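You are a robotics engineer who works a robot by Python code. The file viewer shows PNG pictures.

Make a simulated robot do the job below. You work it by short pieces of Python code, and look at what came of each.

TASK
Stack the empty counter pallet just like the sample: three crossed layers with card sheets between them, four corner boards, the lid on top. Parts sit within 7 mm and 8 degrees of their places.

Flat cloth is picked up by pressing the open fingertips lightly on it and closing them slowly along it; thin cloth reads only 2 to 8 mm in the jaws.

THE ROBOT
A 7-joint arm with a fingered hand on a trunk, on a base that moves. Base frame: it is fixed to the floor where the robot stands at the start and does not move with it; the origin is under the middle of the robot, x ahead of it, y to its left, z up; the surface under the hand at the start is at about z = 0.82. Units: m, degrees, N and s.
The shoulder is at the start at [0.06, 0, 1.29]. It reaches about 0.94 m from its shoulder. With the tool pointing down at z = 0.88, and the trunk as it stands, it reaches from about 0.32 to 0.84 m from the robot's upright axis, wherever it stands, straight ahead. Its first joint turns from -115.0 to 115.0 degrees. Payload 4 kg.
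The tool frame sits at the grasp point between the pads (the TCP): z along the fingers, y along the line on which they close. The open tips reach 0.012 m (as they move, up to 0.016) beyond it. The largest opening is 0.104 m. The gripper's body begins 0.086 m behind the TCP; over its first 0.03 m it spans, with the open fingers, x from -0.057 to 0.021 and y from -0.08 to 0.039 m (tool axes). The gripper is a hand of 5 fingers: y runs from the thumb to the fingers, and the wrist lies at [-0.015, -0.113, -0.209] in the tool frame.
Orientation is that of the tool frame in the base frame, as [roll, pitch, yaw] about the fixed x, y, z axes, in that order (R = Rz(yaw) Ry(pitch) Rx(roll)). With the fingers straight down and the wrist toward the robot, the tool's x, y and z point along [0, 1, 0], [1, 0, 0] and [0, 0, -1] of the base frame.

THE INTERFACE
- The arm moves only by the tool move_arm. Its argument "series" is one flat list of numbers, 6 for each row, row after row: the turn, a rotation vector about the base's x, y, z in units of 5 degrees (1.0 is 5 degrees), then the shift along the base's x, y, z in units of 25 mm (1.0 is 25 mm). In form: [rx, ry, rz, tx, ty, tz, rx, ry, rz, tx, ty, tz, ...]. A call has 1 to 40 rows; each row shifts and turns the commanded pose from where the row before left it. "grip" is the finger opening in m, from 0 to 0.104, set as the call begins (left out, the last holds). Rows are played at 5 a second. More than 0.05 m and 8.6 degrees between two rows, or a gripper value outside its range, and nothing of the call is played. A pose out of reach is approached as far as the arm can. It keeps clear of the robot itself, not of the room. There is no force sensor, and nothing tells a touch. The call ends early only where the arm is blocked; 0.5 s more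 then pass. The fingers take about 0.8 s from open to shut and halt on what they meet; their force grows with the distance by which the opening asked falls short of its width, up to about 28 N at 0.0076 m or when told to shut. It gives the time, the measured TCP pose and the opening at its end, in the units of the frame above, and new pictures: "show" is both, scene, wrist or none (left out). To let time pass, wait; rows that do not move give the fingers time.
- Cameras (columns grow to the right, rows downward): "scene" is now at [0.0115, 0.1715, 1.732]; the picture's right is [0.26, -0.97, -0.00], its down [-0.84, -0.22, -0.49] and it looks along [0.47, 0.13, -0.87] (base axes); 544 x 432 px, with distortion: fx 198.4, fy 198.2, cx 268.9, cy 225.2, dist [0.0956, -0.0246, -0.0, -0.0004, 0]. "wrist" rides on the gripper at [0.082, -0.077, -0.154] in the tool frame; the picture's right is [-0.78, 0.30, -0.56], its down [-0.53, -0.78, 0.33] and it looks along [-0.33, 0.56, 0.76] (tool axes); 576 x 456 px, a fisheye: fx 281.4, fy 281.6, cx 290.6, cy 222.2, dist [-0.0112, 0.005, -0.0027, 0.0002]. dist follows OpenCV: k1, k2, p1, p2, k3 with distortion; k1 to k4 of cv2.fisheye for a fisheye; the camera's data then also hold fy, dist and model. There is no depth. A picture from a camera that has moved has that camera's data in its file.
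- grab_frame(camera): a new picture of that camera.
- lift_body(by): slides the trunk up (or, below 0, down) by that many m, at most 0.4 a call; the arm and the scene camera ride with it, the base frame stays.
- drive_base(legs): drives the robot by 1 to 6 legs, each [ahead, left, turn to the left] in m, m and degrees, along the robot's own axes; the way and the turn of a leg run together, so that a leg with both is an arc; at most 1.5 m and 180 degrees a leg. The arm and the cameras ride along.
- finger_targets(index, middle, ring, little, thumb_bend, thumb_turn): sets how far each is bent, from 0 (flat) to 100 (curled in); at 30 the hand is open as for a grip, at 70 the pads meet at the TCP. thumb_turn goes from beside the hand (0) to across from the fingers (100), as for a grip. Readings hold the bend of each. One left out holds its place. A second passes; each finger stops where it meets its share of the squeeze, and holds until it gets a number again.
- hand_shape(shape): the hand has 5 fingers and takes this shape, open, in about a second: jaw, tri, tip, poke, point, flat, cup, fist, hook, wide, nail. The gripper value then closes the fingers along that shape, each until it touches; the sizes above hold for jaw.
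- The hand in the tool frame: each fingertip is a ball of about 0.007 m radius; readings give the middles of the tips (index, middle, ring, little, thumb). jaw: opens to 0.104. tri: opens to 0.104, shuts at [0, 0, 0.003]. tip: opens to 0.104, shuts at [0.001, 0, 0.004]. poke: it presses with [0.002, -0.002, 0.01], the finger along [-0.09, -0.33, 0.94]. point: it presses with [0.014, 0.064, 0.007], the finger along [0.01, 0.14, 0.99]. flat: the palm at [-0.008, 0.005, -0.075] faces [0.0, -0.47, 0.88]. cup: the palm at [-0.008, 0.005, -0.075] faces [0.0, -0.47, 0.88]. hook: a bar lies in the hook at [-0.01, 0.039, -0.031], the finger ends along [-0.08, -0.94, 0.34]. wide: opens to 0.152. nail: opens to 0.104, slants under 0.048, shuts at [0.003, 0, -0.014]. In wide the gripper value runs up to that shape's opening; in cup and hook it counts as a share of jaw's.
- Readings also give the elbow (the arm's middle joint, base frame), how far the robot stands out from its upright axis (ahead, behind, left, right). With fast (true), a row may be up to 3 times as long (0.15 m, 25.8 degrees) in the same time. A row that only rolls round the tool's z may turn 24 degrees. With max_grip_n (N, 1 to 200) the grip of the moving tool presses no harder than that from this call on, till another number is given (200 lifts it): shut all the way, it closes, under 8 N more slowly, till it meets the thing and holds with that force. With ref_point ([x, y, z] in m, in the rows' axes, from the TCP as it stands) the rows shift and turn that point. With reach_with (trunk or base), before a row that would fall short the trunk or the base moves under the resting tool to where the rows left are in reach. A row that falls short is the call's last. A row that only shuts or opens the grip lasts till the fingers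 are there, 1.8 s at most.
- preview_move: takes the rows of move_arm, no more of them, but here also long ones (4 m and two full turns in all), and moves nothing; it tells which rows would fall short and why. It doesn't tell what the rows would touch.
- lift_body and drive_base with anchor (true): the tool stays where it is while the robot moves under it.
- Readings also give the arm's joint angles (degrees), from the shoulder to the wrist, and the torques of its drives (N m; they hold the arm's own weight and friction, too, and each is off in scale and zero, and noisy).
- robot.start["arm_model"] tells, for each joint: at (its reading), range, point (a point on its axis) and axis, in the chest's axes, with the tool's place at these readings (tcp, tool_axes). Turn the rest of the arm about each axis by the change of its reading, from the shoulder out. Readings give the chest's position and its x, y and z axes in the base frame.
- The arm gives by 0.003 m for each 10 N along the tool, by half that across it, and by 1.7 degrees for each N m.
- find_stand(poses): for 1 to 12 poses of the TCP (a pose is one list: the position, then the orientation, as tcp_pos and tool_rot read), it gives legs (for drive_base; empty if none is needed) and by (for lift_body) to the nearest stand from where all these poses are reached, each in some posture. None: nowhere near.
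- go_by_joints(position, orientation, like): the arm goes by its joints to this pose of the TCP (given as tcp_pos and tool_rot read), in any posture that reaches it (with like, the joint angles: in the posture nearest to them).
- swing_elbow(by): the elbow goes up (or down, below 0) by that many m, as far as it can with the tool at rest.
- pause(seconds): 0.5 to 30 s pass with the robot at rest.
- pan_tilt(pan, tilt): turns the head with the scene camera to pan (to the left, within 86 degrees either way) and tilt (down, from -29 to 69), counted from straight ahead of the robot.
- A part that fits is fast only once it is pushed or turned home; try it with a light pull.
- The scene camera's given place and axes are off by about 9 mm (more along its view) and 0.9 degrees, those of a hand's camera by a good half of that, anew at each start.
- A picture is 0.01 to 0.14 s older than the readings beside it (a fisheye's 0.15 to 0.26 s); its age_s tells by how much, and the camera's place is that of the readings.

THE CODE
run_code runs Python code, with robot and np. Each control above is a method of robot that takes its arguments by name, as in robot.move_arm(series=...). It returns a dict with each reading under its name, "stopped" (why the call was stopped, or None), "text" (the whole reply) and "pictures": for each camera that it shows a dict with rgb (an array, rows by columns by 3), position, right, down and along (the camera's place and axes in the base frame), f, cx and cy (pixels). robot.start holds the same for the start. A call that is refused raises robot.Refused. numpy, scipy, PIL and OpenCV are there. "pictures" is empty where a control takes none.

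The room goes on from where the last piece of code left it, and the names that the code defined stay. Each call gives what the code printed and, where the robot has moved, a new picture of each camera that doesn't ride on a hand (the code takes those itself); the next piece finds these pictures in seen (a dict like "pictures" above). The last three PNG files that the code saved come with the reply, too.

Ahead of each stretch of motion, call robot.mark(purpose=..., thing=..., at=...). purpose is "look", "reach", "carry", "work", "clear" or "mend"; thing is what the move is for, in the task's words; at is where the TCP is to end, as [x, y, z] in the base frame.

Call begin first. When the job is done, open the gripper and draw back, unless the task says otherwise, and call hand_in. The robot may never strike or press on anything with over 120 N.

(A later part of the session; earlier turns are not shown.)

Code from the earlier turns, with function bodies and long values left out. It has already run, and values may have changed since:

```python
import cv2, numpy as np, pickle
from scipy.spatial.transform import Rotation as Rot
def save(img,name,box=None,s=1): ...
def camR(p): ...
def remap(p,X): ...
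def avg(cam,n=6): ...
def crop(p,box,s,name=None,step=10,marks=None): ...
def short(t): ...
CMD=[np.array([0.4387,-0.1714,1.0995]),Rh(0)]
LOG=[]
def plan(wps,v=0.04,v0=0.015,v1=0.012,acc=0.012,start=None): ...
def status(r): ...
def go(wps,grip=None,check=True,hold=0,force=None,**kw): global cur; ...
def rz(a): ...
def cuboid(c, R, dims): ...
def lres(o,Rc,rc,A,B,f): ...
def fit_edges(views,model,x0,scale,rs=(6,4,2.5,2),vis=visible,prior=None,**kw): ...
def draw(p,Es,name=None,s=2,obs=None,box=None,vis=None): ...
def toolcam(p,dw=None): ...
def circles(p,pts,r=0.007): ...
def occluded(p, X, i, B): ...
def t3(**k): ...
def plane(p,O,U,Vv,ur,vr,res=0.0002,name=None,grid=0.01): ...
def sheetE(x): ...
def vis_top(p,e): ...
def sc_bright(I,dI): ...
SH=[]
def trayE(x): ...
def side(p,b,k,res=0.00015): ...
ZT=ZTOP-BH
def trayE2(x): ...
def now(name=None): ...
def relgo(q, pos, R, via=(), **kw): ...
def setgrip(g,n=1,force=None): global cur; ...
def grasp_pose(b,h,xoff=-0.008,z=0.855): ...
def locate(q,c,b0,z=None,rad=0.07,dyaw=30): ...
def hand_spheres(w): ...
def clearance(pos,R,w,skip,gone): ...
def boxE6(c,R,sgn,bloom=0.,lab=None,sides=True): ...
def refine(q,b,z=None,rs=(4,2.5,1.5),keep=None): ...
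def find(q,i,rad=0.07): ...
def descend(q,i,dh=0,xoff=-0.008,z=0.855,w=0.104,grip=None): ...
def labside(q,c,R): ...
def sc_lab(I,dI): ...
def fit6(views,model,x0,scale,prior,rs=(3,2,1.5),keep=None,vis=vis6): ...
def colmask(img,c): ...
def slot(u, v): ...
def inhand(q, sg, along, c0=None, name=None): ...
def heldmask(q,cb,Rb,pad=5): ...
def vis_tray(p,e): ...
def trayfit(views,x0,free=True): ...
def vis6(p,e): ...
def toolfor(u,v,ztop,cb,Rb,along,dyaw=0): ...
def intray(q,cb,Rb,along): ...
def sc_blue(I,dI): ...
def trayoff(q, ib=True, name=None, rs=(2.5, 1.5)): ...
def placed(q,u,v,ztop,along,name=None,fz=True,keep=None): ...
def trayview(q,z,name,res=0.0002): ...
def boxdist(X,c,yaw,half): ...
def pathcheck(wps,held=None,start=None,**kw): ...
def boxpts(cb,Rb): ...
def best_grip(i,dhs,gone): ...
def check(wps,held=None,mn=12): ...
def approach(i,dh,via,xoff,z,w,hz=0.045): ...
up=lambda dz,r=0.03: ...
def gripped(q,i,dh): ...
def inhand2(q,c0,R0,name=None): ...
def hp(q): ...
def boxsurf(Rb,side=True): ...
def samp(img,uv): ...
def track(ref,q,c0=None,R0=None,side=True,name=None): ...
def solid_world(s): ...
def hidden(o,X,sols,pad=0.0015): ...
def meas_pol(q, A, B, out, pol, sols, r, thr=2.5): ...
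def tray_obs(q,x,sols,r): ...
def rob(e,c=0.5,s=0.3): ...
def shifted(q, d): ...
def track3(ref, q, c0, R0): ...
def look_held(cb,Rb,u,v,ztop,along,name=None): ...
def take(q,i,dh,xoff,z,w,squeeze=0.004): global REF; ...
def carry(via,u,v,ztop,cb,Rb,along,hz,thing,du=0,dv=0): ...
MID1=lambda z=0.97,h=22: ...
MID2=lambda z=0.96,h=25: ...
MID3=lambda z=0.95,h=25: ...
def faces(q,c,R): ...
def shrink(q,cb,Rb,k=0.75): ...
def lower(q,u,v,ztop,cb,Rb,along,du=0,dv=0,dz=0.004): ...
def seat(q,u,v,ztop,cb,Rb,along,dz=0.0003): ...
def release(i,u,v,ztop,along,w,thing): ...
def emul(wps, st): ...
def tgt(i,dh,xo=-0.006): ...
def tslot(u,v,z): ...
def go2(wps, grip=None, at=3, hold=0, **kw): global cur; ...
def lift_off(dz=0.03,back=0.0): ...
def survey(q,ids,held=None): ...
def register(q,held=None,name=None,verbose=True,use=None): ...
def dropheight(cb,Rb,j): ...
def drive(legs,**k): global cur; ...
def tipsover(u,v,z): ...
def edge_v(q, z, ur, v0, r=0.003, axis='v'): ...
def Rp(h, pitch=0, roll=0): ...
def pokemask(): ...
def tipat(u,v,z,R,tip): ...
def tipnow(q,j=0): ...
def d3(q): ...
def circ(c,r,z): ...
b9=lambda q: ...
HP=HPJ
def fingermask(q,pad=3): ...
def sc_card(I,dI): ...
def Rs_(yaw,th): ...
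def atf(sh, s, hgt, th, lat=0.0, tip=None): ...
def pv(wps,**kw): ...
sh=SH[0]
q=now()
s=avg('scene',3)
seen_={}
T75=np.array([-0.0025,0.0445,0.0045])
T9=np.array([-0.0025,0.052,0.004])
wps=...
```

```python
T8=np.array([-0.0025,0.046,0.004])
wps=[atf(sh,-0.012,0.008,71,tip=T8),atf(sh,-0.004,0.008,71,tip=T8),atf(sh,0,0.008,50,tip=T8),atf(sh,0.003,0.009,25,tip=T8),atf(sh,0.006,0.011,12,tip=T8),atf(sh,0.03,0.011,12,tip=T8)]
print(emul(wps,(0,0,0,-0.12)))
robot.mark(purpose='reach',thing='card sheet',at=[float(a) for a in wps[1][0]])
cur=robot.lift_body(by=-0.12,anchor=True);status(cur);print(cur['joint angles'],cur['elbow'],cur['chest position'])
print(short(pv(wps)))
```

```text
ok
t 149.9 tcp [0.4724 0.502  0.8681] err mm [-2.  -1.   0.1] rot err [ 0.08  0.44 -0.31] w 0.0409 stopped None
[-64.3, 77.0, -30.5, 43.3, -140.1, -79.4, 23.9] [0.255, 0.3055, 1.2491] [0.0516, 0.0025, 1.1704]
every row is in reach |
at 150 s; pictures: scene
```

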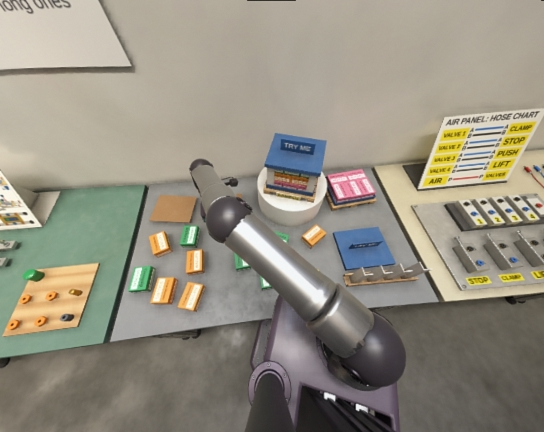

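```python
q=now();relgo(q,*atf(sh,-0.014,0.0125,71,tip=T8),grip=0.078,v=0.012,v0=0.008,v1=0.006,hold=3)
q=now();print(cur['fingertips'],cur['joint angles'])
x,obs,e=fit_edges([q],sheetE,sh,[.001,.001,.001,1,.001,.001],rs=(4,2.5,2),vis=vis_top,prior=np.array([.005,.005,.0002,3,.0002,.0002]),score=sc_bright)
print(x,e)
def tipsS(q,sh):
    P=np.array([q['tt']+q['tR']@t for t in q['tips']]);d=(P-np.r_[sh[:2],ZT])@rz(sh[3]);d[:,0]+=sh[4]/2;return np.round(d*1000,1)
print(tipsS(q,x))
draw(q,sheetE(x)+circles(q,[q['tt']+q['tR']@t for t in q['tips']]),'a.png',3,obs,(60,120,420,450))
```

```text
t 151.2 tcp [0.4993 0.5126 0.8509] err mm [-1.9  0.8 -0.8] rot err [-0.18  0.31  0.05] w 0.075 stopped None
[[0.0067, 0.0463, 0.0041], [-0.0109, 0.0457, 0.0037], [-0.0271, 0.0467, 0.0014], [-0.0428, 0.0465, -0.0139], [-0.0003, -0.0471, 0.0036]] [-57.6, 86.9, -30.2, 23.2, -139.8, -88.9, 28.0]
[ 0.5412  0.5263  0.8312 15.9436  0.145   0.175 ] 0.07917668602182842
[[-13.7 -10.1  12.1]
 [-13.4   7.5  12.5]
 [-15.2  23.7  14.3]
 [-20.1  39.5  28.7]
 [ 74.4  -2.4  43. ]]
at 151 s; pictures: scene, a.png
```

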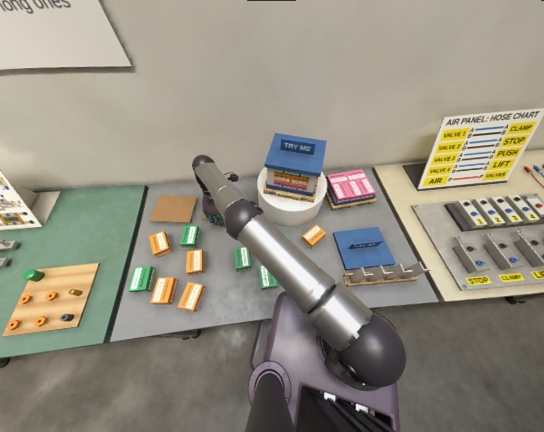

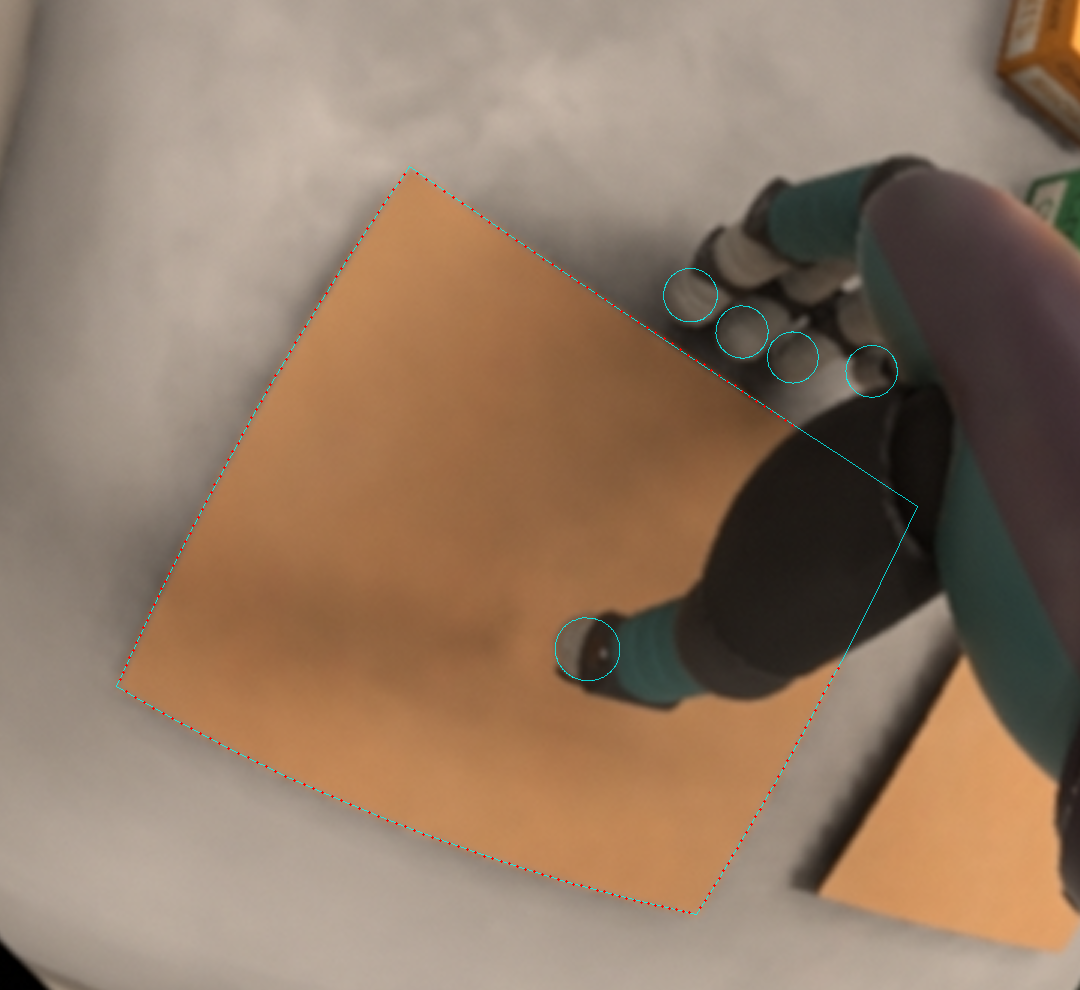

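```python
sh=x.copy();SH[0]=sh
t=toolcam(q)
im=plane(t,np.array([0.008,0,0]),np.array([0,1.,0]),np.array([0,0,-1.]),(0.0,0.1),(-0.02,0.11),res=0.00015,name='a.png')
crop(q,(270,160,390,260),8,'b.png')
```

```text
at 151 s; pictures: a.png, b.png
```

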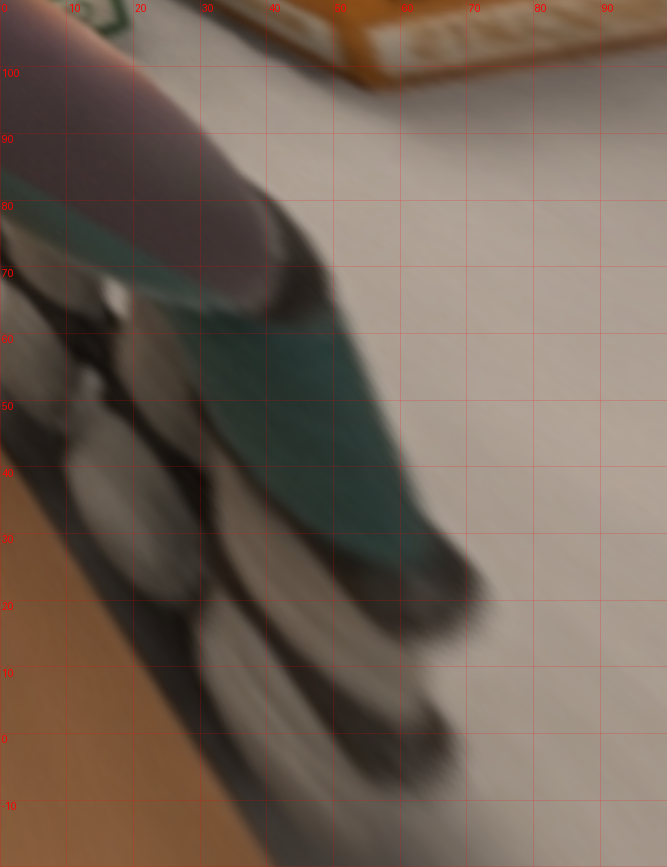

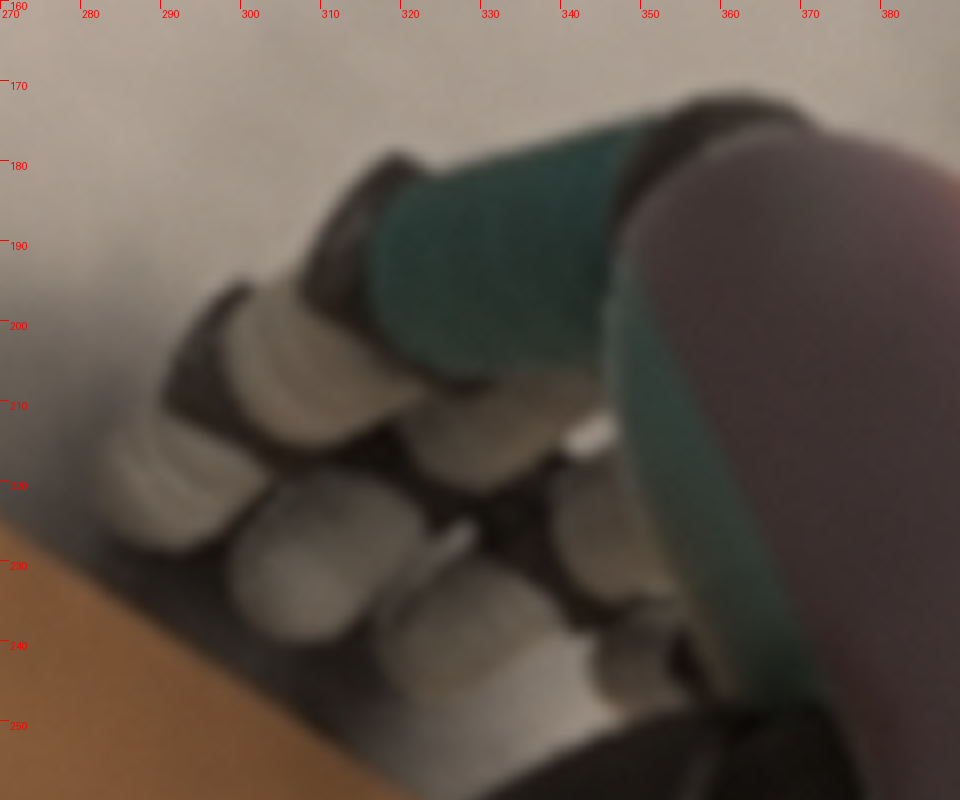

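```python
T8=np.array([-0.002,0.046,0.0039])
via=[atf(sh,-0.010,0.0076,71,tip=T8)+(0.001,),atf(sh,-0.0045,0.0076,70.5,tip=T8)+(0.001,),atf(sh,-0.002,0.008,58,tip=T8)+(0.001,)]
end=atf(sh,0.001,0.0086,45,tip=T8)
rows,_,_=plan(via+[end],v=0.018,v0=0.004,v1=0.008,acc=0.003);print(len(rows))
relgo(q,*end,via=via,v=0.018,v0=0.004,v1=0.008,acc=0.003,hold=3)
q=now();print(cur['fingertips'],cur['joint angles'])
def sheet6(x):
    R=rz(x[3])@Rot.from_euler('yx',[x[4],x[5]],degrees=True).as_matrix()
    return cuboid(np.array(x[:3]),R,(0.145,0.175,0.002))[:4]
def fitsheet(q,x0,rs=(6,4,2.5,2),prior=np.array([.02,.02,.005,10,10,5])):
    qm=dict(q);qm['mask']=fingermask(q)
    x,obs,e=fit_edges([qm],sheet6,np.array(x0,float),[.001,.001,.001,1,1,1],rs=rs,vis=lambda p,e:True,prior=prior,score=sc_bright)
    R=rz(x[3])@Rot.from_euler('yx',[x[4],x[5]],degrees=True).as_matrix()
    P=np.array([q['tt']+q['tR']@t for t in q['tips']]);d=(P-x[:3])@R;d[:,0]+=0.0725
    print('sheet',x,round(e,2),[len(o[3]) for o in obs]);print('tips in sheet',np.round(d*1000,1).tolist(),'tip heights',np.round((P[:,2]-ZT)*1000,1))
    return x,obs
s6,obs=fitsheet(q,np.r_[sh[:2]+rz(sh[3])[:2,0]*0.006,sh[2]+0.001,sh[3],1.5,0])
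draw(q,sheet6(s6)+circles(q,[q['tt']+q['tR']@t for t in q['tips']]),'a.png',3,obs,(60,120,420,450))
```

```text
12
t 154.3 tcp [0.5007 0.5119 0.8634] err mm [-2.3 -1.5 -1.1] rot err [0.18 0.46 0.01] w 0.075 stopped None
[[0.0067, 0.0463, 0.0041], [-0.0109, 0.0457, 0.0037], [-0.0271, 0.0467, 0.0014], [-0.0428, 0.0465, -0.0139], [-0.0003, -0.0471, 0.0036]] [-74.8, 72.0, -35.6, 61.2, -142.7, -50.4, 24.1]
sheet [ 0.5477  0.5272  0.8323 15.8536 -0.0654  0.0357] 0.07 [8, 48, 51, 52]
tips in sheet [[-6.6, -8.5, -4.7], [-6.5, 9.1, -3.9], [-8.8, 25.3, -2.8], [-19.5, 40.9, 8.2], [59.1, -2.0, 61.7]] tip heights [ 8.4  9.2 10.2 21.3 74.8]
at 154 s; pictures: scene, a.png
```

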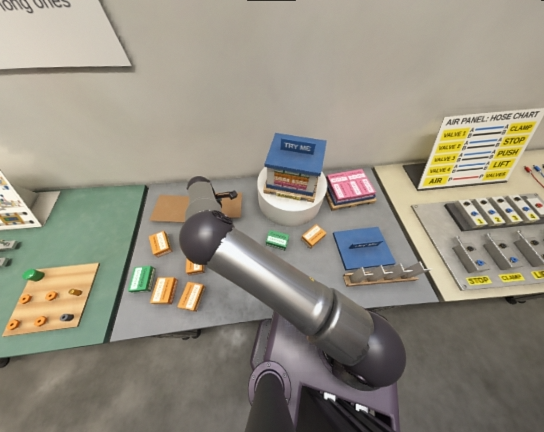

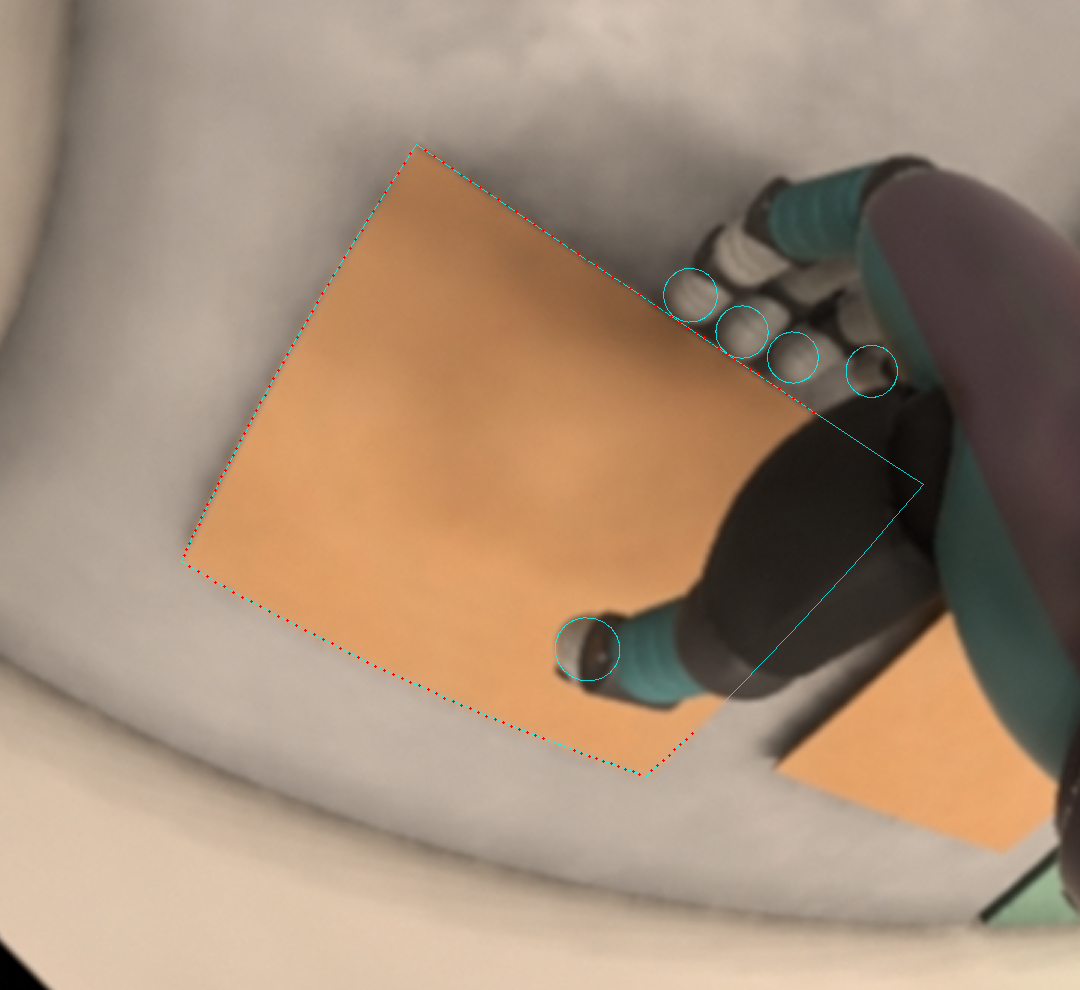

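```python
robot.mark(purpose='reach',thing='card sheet',at=[float(a) for a in atf(sh,0.022,0.011,15,tip=T8)[0]])
via=[atf(sh,0.005,0.0076,55,tip=T8)+(0.001,),atf(sh,0.011,0.007,64,tip=T8)+(0.001,),atf(sh,0.0155,0.0076,48,tip=T8)+(0.001,)]
end=atf(sh,0.0195,0.009,30,tip=T8)
print(short(pv(via+[end])))
relgo(q,*end,via=via,v=0.03,v0=0.012,v1=0.012,acc=0.008,hold=3)
q=now();print(cur['fingertips'],cur['joint angles'])
s6,obs=fitsheet(q,np.r_[sh[:2]+rz(sh[3])[:2,0]*0.024,sh[2]+0.001,sh[3],1.5,0])
draw(q,sheet6(s6)+circles(q,[q['tt']+q['tR']@t for t in q['tips']]),'a.png',3,obs,(60,120,420,450))
```

```text
every row is in reach | 
t 158.4 tcp [0.5092 0.5146 0.8701] err mm [-2.5 -2.2 -1.1] rot err [0.21 0.67 0.09] w 0.0754 stopped None
[[0.0052, 0.0469, 0.0042], [-0.011, 0.0448, 0.0042], [-0.0271, 0.0467, 0.0014], [-0.0428, 0.0465, -0.0139], [-0.0003, -0.0471, 0.0036]] [-84.5, 73.1, -43.8, 70.3, -138.5, -35.0, 25.0]
sheet [ 0.5654  0.5319  0.8324 15.1761  1.0088 -0.1548] 0.08 [47, 41, 38]
tips in sheet [[-5.9, -7.7, -6.0], [-5.2, 8.5, -4.1], [-8.8, 24.6, -4.3], [-22.3, 40.0, 3.4], [39.4, -1.7, 76.3]] tip heights [ 8.6 10.4 10.2 18.1 90.1]
at 158 s; pictures: scene, a.png
```

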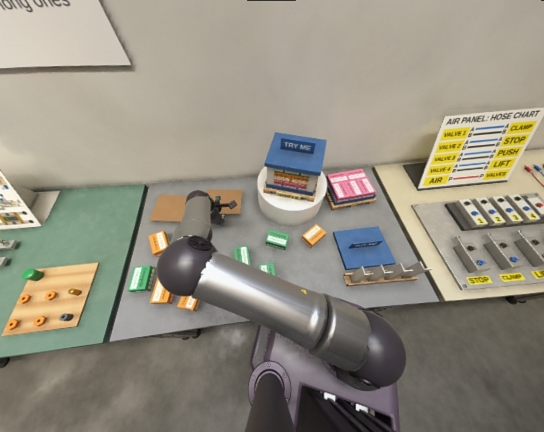

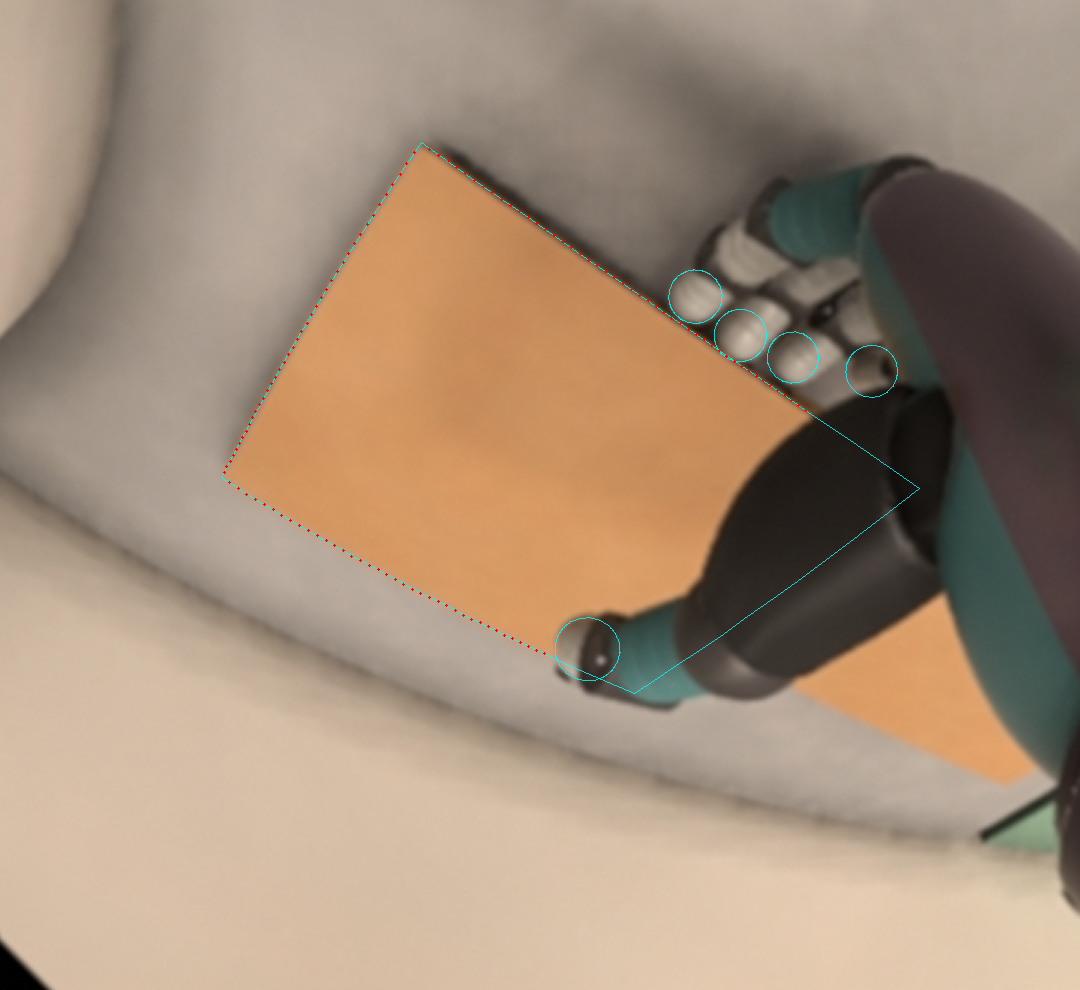

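```python
p=avg('wrist',8);q2=dict(q);q2['rgb']=p['rgb']
crop(q2,(190,155,360,280),7,'a.png')
g=dict(q2);g['rgb']=(np.clip(q2['rgb']/255.,0,1)**0.5*255).astype(np.uint8)
crop(g,(270,200,350,270),14,'b.png')
```

```text
at 159 s; pictures: a.png, b.png
```

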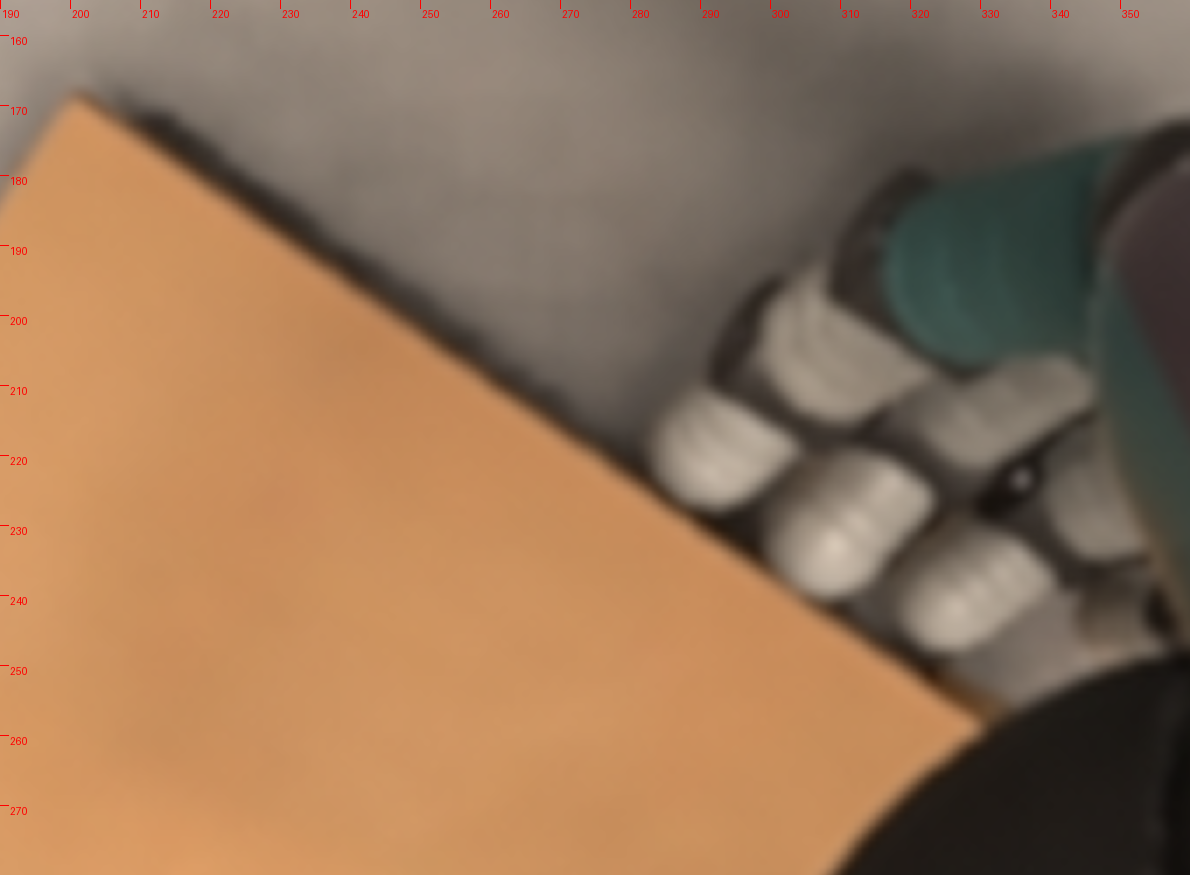

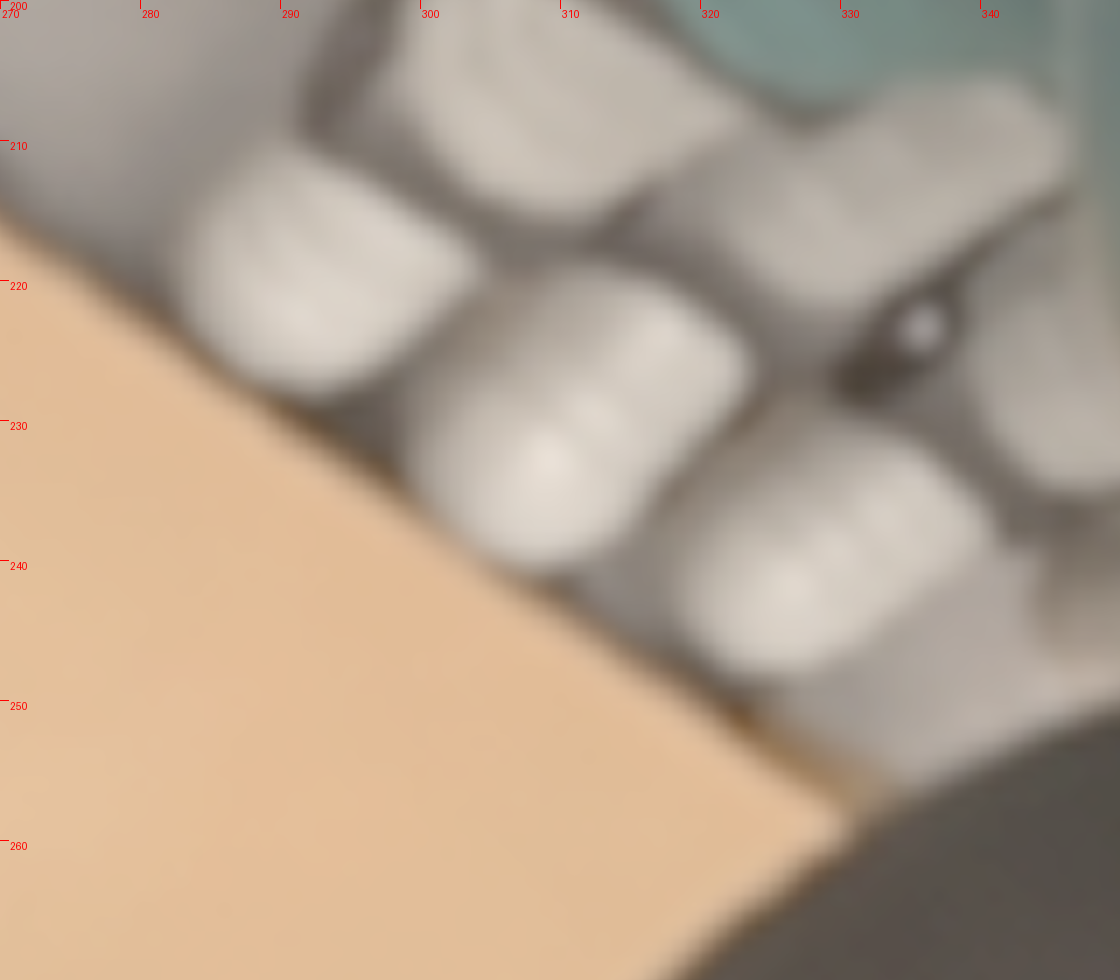

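```python
g=dict(q2);g['rgb']=(np.clip(q2['rgb']/255.*1.3,0,1)**0.6*255).astype(np.uint8)
Rz=rz(sh[3]);O=np.r_[sh[:2],ZT+0.001]-Rz[:,0]*0.0725
plane(g,O,-Rz[:,1],Rz[:,0],(-0.06,0.11),(0.005,0.045),res=0.00012,name='a.png')
print((q['position']-O)@Rz)
for lat in (-0.08,-0.06,-0.04,-0.025,0.018,0.038,0.042):
    X=O+np.arange(0.021,0.033,0.001)[:,None]*Rz[:,0]+lat*Rz[:,1]
    I=remap(q2,X[None])[0].astype(int);print(lat,[tuple(a) for a in I.tolist()])
```

```text
[-0.0626 -0.081   0.1986]
-0.08 [(144, 131, 120), (141, 128, 117), (137, 125, 114), (133, 122, 111), (128, 117, 107), (114, 105, 96), (92, 83, 77), (72, 62, 56), (74, 57, 45), (107, 77, 54), (165, 119, 81), (200, 142, 96)]
-0.06 [(131, 120, 108), (129, 118, 107), (126, 115, 104), (122, 111, 101), (113, 103, 94), (96, 87, 80), (72, 64, 58), (55, 47, 41), (54, 41, 31), (82, 57, 38), (142, 101, 69), (188, 135, 92)]
-0.04 [(133, 121, 110), (130, 118, 107), (125, 113, 103), (119, 108, 99), (113, 102, 94), (102, 93, 85), (86, 78, 71), (70, 62, 54), (65, 53, 43), (79, 58, 41), (124, 88, 60), (175, 125, 85)]
-0.025 [(117, 107, 98), (114, 104, 95), (112, 102, 93), (108, 99, 90), (106, 97, 88), (102, 93, 85), (89, 81, 74), (72, 64, 58), (64, 53, 45), (75, 55, 41), (120, 86, 59), (171, 122, 83)]
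0.018 [(181, 167, 151), (184, 169, 153), (190, 175, 159), (194, 178, 162), (196, 181, 165), (196, 181, 165), (192, 178, 163), (184, 171, 156), (166, 152, 137), (137, 121, 104), (118, 91, 70), (142, 102, 70)]
0.038 [(171, 156, 142), (166, 152, 138), (155, 142, 127), (146, 134, 120), (131, 120, 107), (107, 97, 86), (85, 74, 64), (76, 62, 50), (66, 49, 36), (61, 38, 21), (79, 48, 24), (127, 86, 54)]
0.042 [(116, 104, 94), (113, 102, 92), (109, 99, 90), (105, 95, 86), (103, 93, 85), (102, 93, 84), (101, 89, 78), (96, 80, 65), (89, 68, 49), (87, 60, 37), (97, 63, 34), (130, 88, 55)]
at 159 s; pictures: a.png
```

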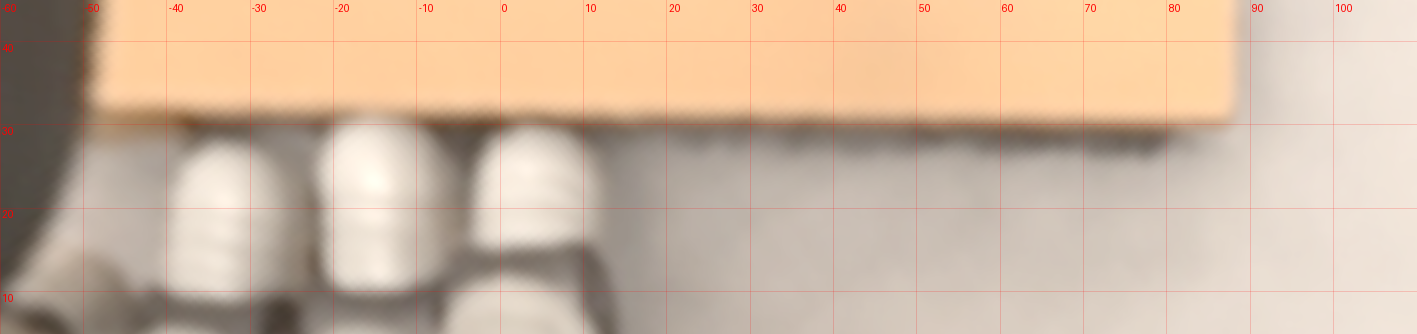

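```python
end=atf(sh,0.0215,0.0115,13,tip=T8)
relgo(q,*end,v=0.03,v0=0.012,v1=0.012,acc=0.008,hold=3)
q=now();print(cur['fingertips'],cur['joint angles'])
s6,obs=fitsheet(q,s6+[0,0,0,0,1,0])
p=avg('wrist',8);q2=dict(q);q2['rgb']=p['rgb']
draw(q2,sheet6(s6)+circles(q,[q['tt']+q['tR']@t for t in q['tips']]),'b.png',4,obs,(160,130,420,370))
g=dict(q2);g['rgb']=(np.clip(q2['rgb']/255.*1.3,0,1)**0.6*255).astype(np.uint8)
plane(g,O,-Rz[:,1],Rz[:,0],(-0.06,0.11),(0.005,0.055),res=0.00012,name='a.png')
print((q['position']-O)@Rz)
```

```text
t 160.9 tcp [0.4977 0.5133 0.8794] err mm [-3.5 -1.2  2.2] rot err [-0.1   0.43  0.2 ] w 0.0754 stopped None
[[0.0052, 0.0469, 0.0042], [-0.011, 0.0448, 0.0042], [-0.0271, 0.0467, 0.0014], [-0.0428, 0.0465, -0.0139], [-0.0003, -0.0471, 0.0036]] [-97.1, 79.0, -51.7, 79.7, -136.8, -17.8, 33.4]
sheet [ 0.5713  0.534   0.8328 14.5752  2.2935 -0.2001] 0.1 [47, 28, 41]
tips in sheet [[-9.3, -7.9, -3.3], [-9.4, 8.3, -1.3], [-12.9, 24.3, -2.7], [-28.3, 39.6, 0.3], [7.1, -1.6, 89.2]] tip heights [ 13.6  15.6  14.2  17.8 105.4]
[-0.1131 -0.0792  0.1709]
at 161 s; pictures: scene, b.png, a.png
```

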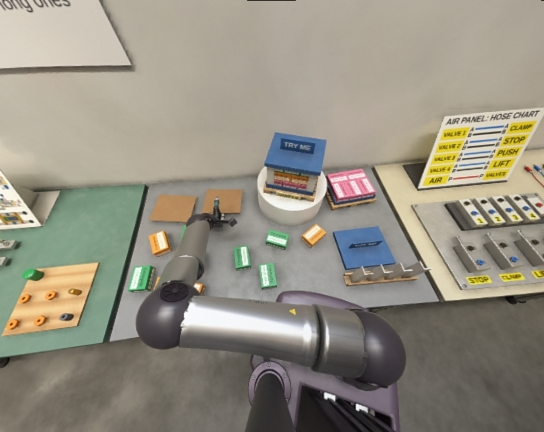

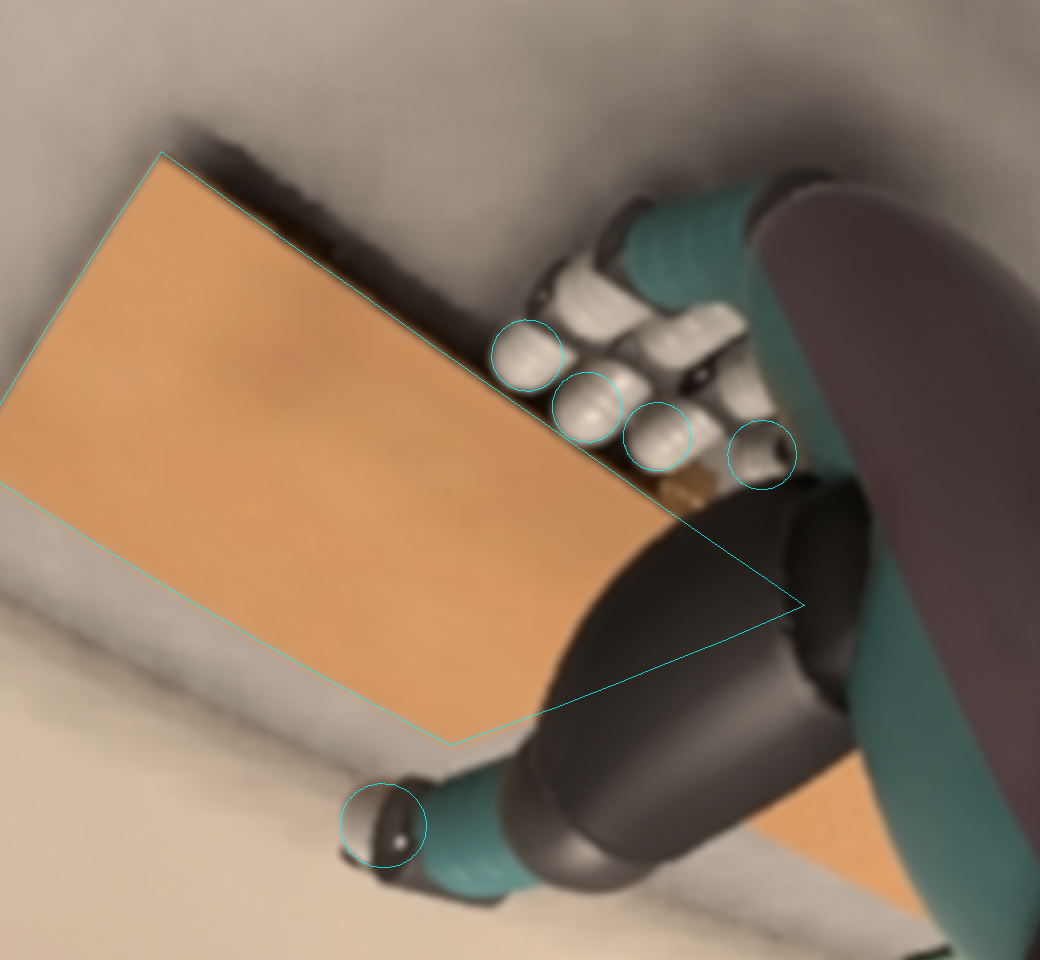

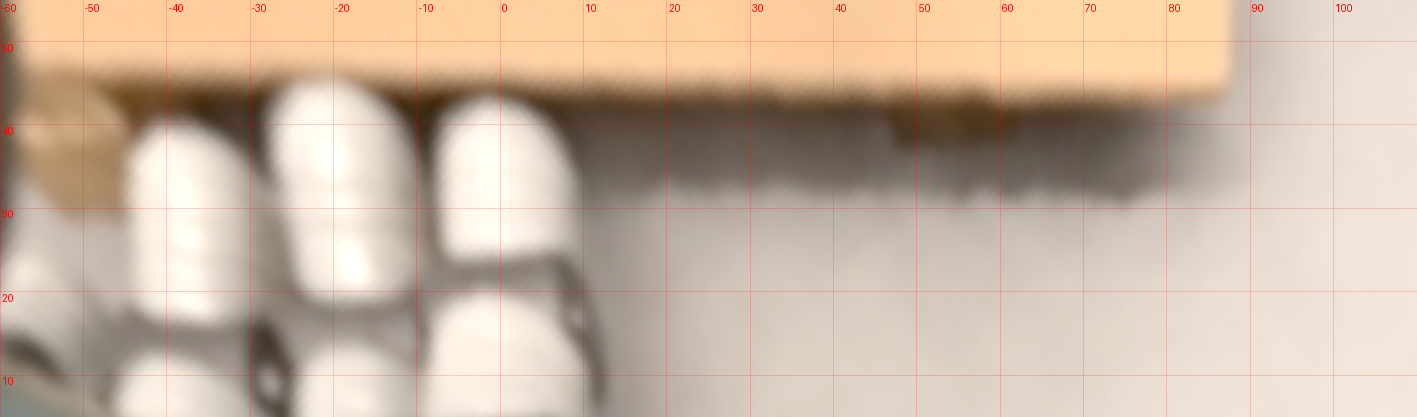

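```python
for pr in ([.02,.02,.0001,10,.01,.01],[.02,.02,.005,10,.01,.01],[.02,.02,.005,10,10,.01]):
    a,obs=fitsheet(q2 if 'f32' in q2 else q,np.r_[s6[:2],0.8312,s6[3],0,0],prior=np.array(pr),rs=(5,3,2))
    E=sheet6(a);print([(k,round(float(np.mean(lres(p_['position'],camR(p_),rc,E[k][0],E[k][1],p_['f']))),2)) for p_,k,rc,uv in obs])
crop(g,(300,225,360,275),16,'a.png',step=5)
crop(g,(195,150,275,215),12,'b.png',step=5)
```

```text
sheet [ 0.5821  0.5366  0.8236 14.7376  0.     -0.0001] 0.12 [48, 28, 42]
tips in sheet [[-20.5, -7.5, 9.1], [-20.4, 8.8, 11.1], [-24.0, 24.8, 9.8], [-39.2, 40.1, 13.3], [-0.3, -0.9, 100.9]] tip heights [ 13.6  15.6  14.2  17.8 105.4]
[(1, -0.02), (2, 0.0), (3, -0.01)]
sheet [ 0.5821  0.5366  0.8236 14.7355  0.     -0.0001] 0.13 [48, 28, 42]
tips in sheet [[-20.5, -7.5, 9.1], [-20.4, 8.8, 11.1], [-24.0, 24.8, 9.8], [-39.2, 40.1, 13.3], [-0.3, -0.9, 100.9]] tip heights [ 13.6  15.6  14.2  17.8 105.4]
[(1, -0.02), (2, 0.0), (3, -0.01)]
sheet [ 0.5733  0.5345  0.8311 14.6915  1.8755 -0.0002] 0.1 [48, 28, 42]
tips in sheet [[-11.4, -7.7, -1.1], [-11.5, 8.5, 0.9], [-15.0, 24.5, -0.6], [-30.3, 39.8, 2.5], [5.7, -1.2, 91.3]] tip heights [ 13.6  15.6  14.2  17.8 105.4]
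[(1, -0.01), (2, 0.0), (3, -0.0)]
at 161 s; pictures: a.png, b.png
```

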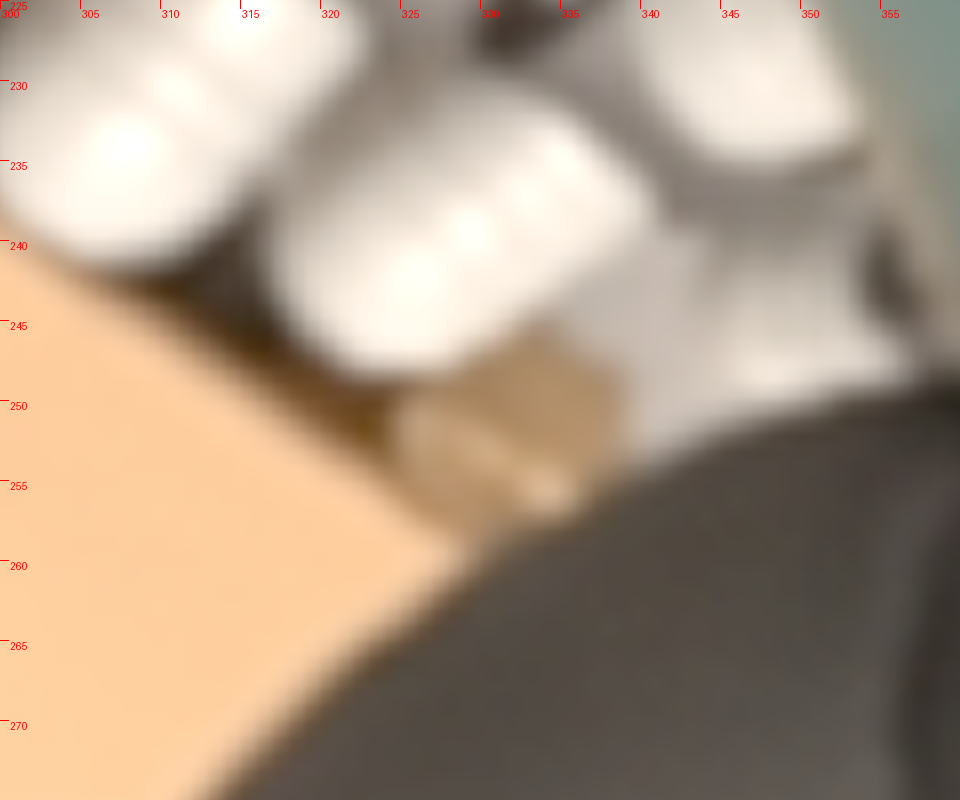

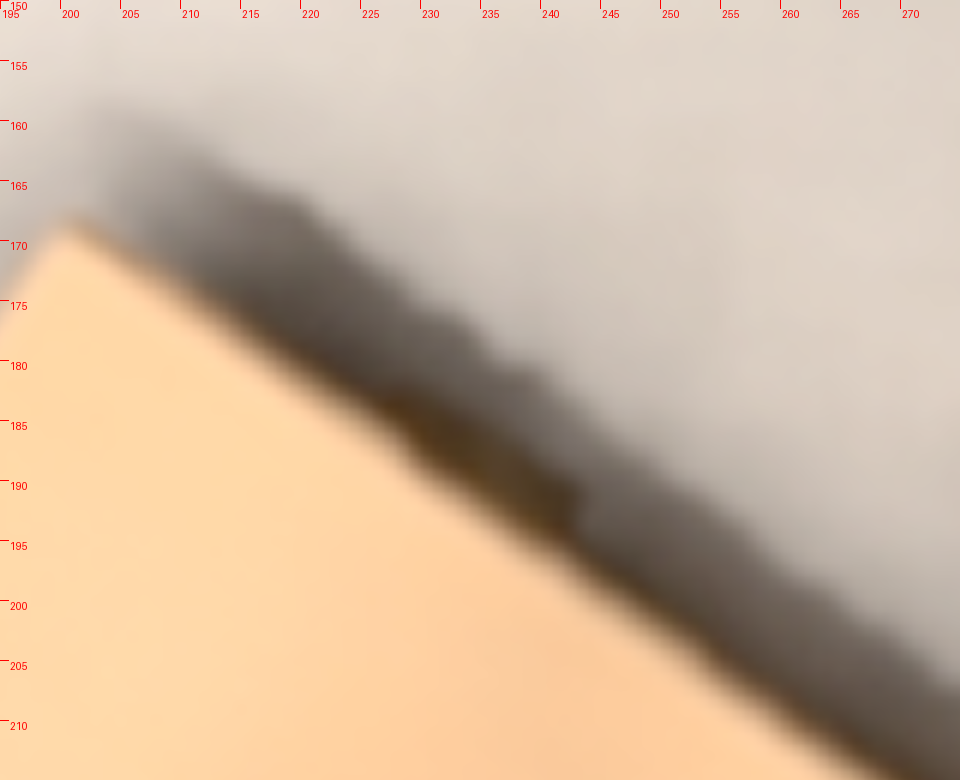

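```python
EQ=np.array([-0.0026,-0.0015,-0.0005]);ER=q['tR']@CMD[1].T
def goq(wps,**kw): return go([(np.array(w[0])-EQ,ER.T@w[1])+tuple(w[2:]) for w in wps],**kw)
goq([atf(sh,0.0195,0.0098,22,tip=T8)+(0.001,),atf(sh,0.0195,0.0082,42,tip=T8)],v=0.025,v0=0.012,v1=0.012,acc=0.008,hold=3)
q=now();print(cur['fingertips'],cur['joint angles'])
s6,obs=fitsheet(q,np.r_[s6[:2],0.8322,s6[3],1,0],rs=(8,5,3,2))
draw(q,sheet6(s6)+circles(q,[q['tt']+q['tR']@t for t in q['tips']]),'b.png',3,obs,(100,130,420,390))
print(tipsS(q,sh))
```

```text
t 163.3 tcp [0.5194 0.5181 0.8654] err mm [-0.8 -0.9  0.7] rot err [ 0.04  0.22 -0.2 ] w 0.0768 stopped None
[[0.0056, 0.0459, 0.0042], [-0.0109, 0.0477, 0.0032], [-0.0271, 0.0467, 0.0014], [-0.0428, 0.0465, -0.0139], [-0.0003, -0.0471, 0.0036]] [-76.0, 74.8, -40.5, 59.0, -138.8, -49.7, 23.5]
sheet [ 0.5713  0.5336  0.8314 14.6945 -0.0695 -0.0551] 0.07 [7, 46, 48, 47]
tips in sheet [[-8.5, -8.8, -4.2], [-10.7, 7.6, -4.8], [-11.6, 23.8, -2.9], [-23.1, 39.3, 7.5], [52.9, -2.2, 65.5]] tip heights [ 7.9  7.3  9.2 19.6 77.7]
[[22.3 -8.3  7.9]
 [20.5  8.2  7.3]
 [19.9 24.4  9.2]
 [ 8.8 40.2 19.6]
 [83.8 -2.9 77.7]]
at 163 s; pictures: scene, b.png
```

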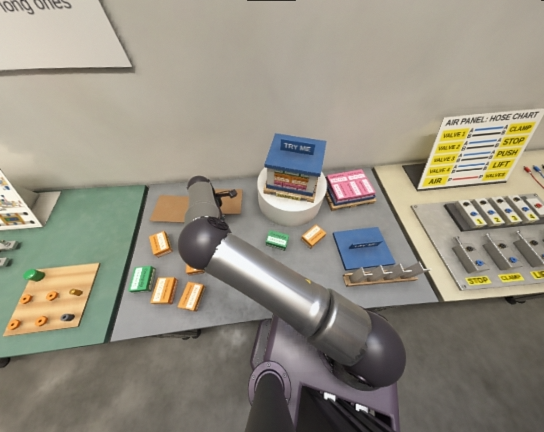

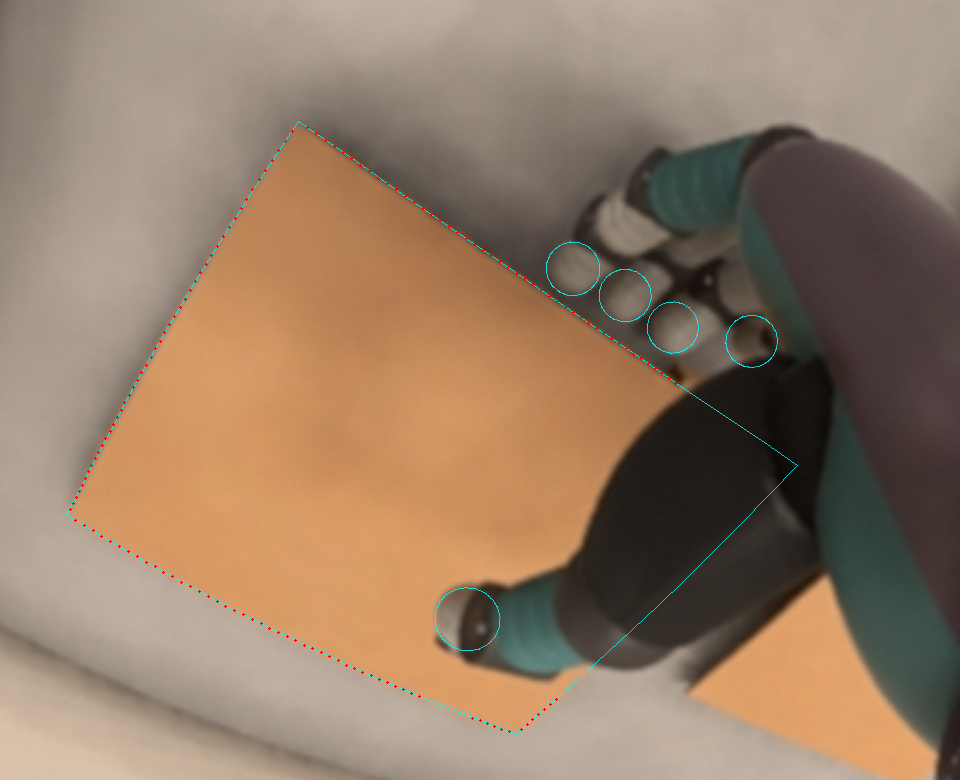

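```python
LAT=-0.014
EQ=np.array([-0.002,-0.0012,0.0003])
wps=[atf(sh,0.021,0.0082,42,LAT*0.8,tip=T8)+(0.002,),atf(sh,0.027,0.0082,39,LAT,tip=T8)+(0.002,),atf(sh,0.034,0.0084,24,LAT,tip=T8)+(0.002,),atf(sh,0.041,0.009,11,LAT,tip=T8)]
goq(wps,v=0.018,v0=0.008,v1=0.008,acc=0.005,hold=3)
q=now();print(cur['fingertips'],cur['joint angles'],cur['joint torques'])
s6,obs=fitsheet(q,np.r_[s6[:2]+Rz[:2,0]*0.012,0.8318,s6[3],5,0],rs=(10,6,3,2))
draw(q,sheet6(s6)+circles(q,[q['tt']+q['tR']@t for t in q['tips']]),'b.png',3,obs,(100,130,420,390))
print(tipsS(q,sh))
```

```text
t 166.7 tcp [0.5174 0.5056 0.8787] err mm [-4.6  0.8  4.9] rot err [-0.1   1.43  0.6 ] w 0.0751 stopped None
[[0.0056, 0.0459, 0.0042], [-0.0115, 0.0441, 0.0053], [-0.0271, 0.0467, 0.0014], [-0.0428, 0.0465, -0.0139], [-0.0003, -0.0471, 0.0036]] [-94.2, 79.3, -50.3, 79.3, -135.1, -15.0, 30.3] [1.49, -15.15, -0.36, -0.72, 0.3, -0.77, -0.01]
sheet [ 0.5815  0.5374  0.8317 15.7315  4.7144 -0.4521] 0.09 [42, 26, 41]
tips in sheet [[-3.4, -19.5, -5.1], [-2.3, -2.4, -3.2], [-6.6, 13.2, -5.1], [-22.0, 28.7, -2.8], [7.7, -14.6, 87.3]] tip heights [ 13.8  15.4  13.8  17.2 104.9]
[[ 38.2 -19.7  13.8]
 [ 39.6  -2.6  15.4]
 [ 35.1  13.   13.8]
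 [ 20.1  28.6  17.2]
 [ 56.9 -14.1 104.9]]
at 167 s; pictures: scene, b.png
```

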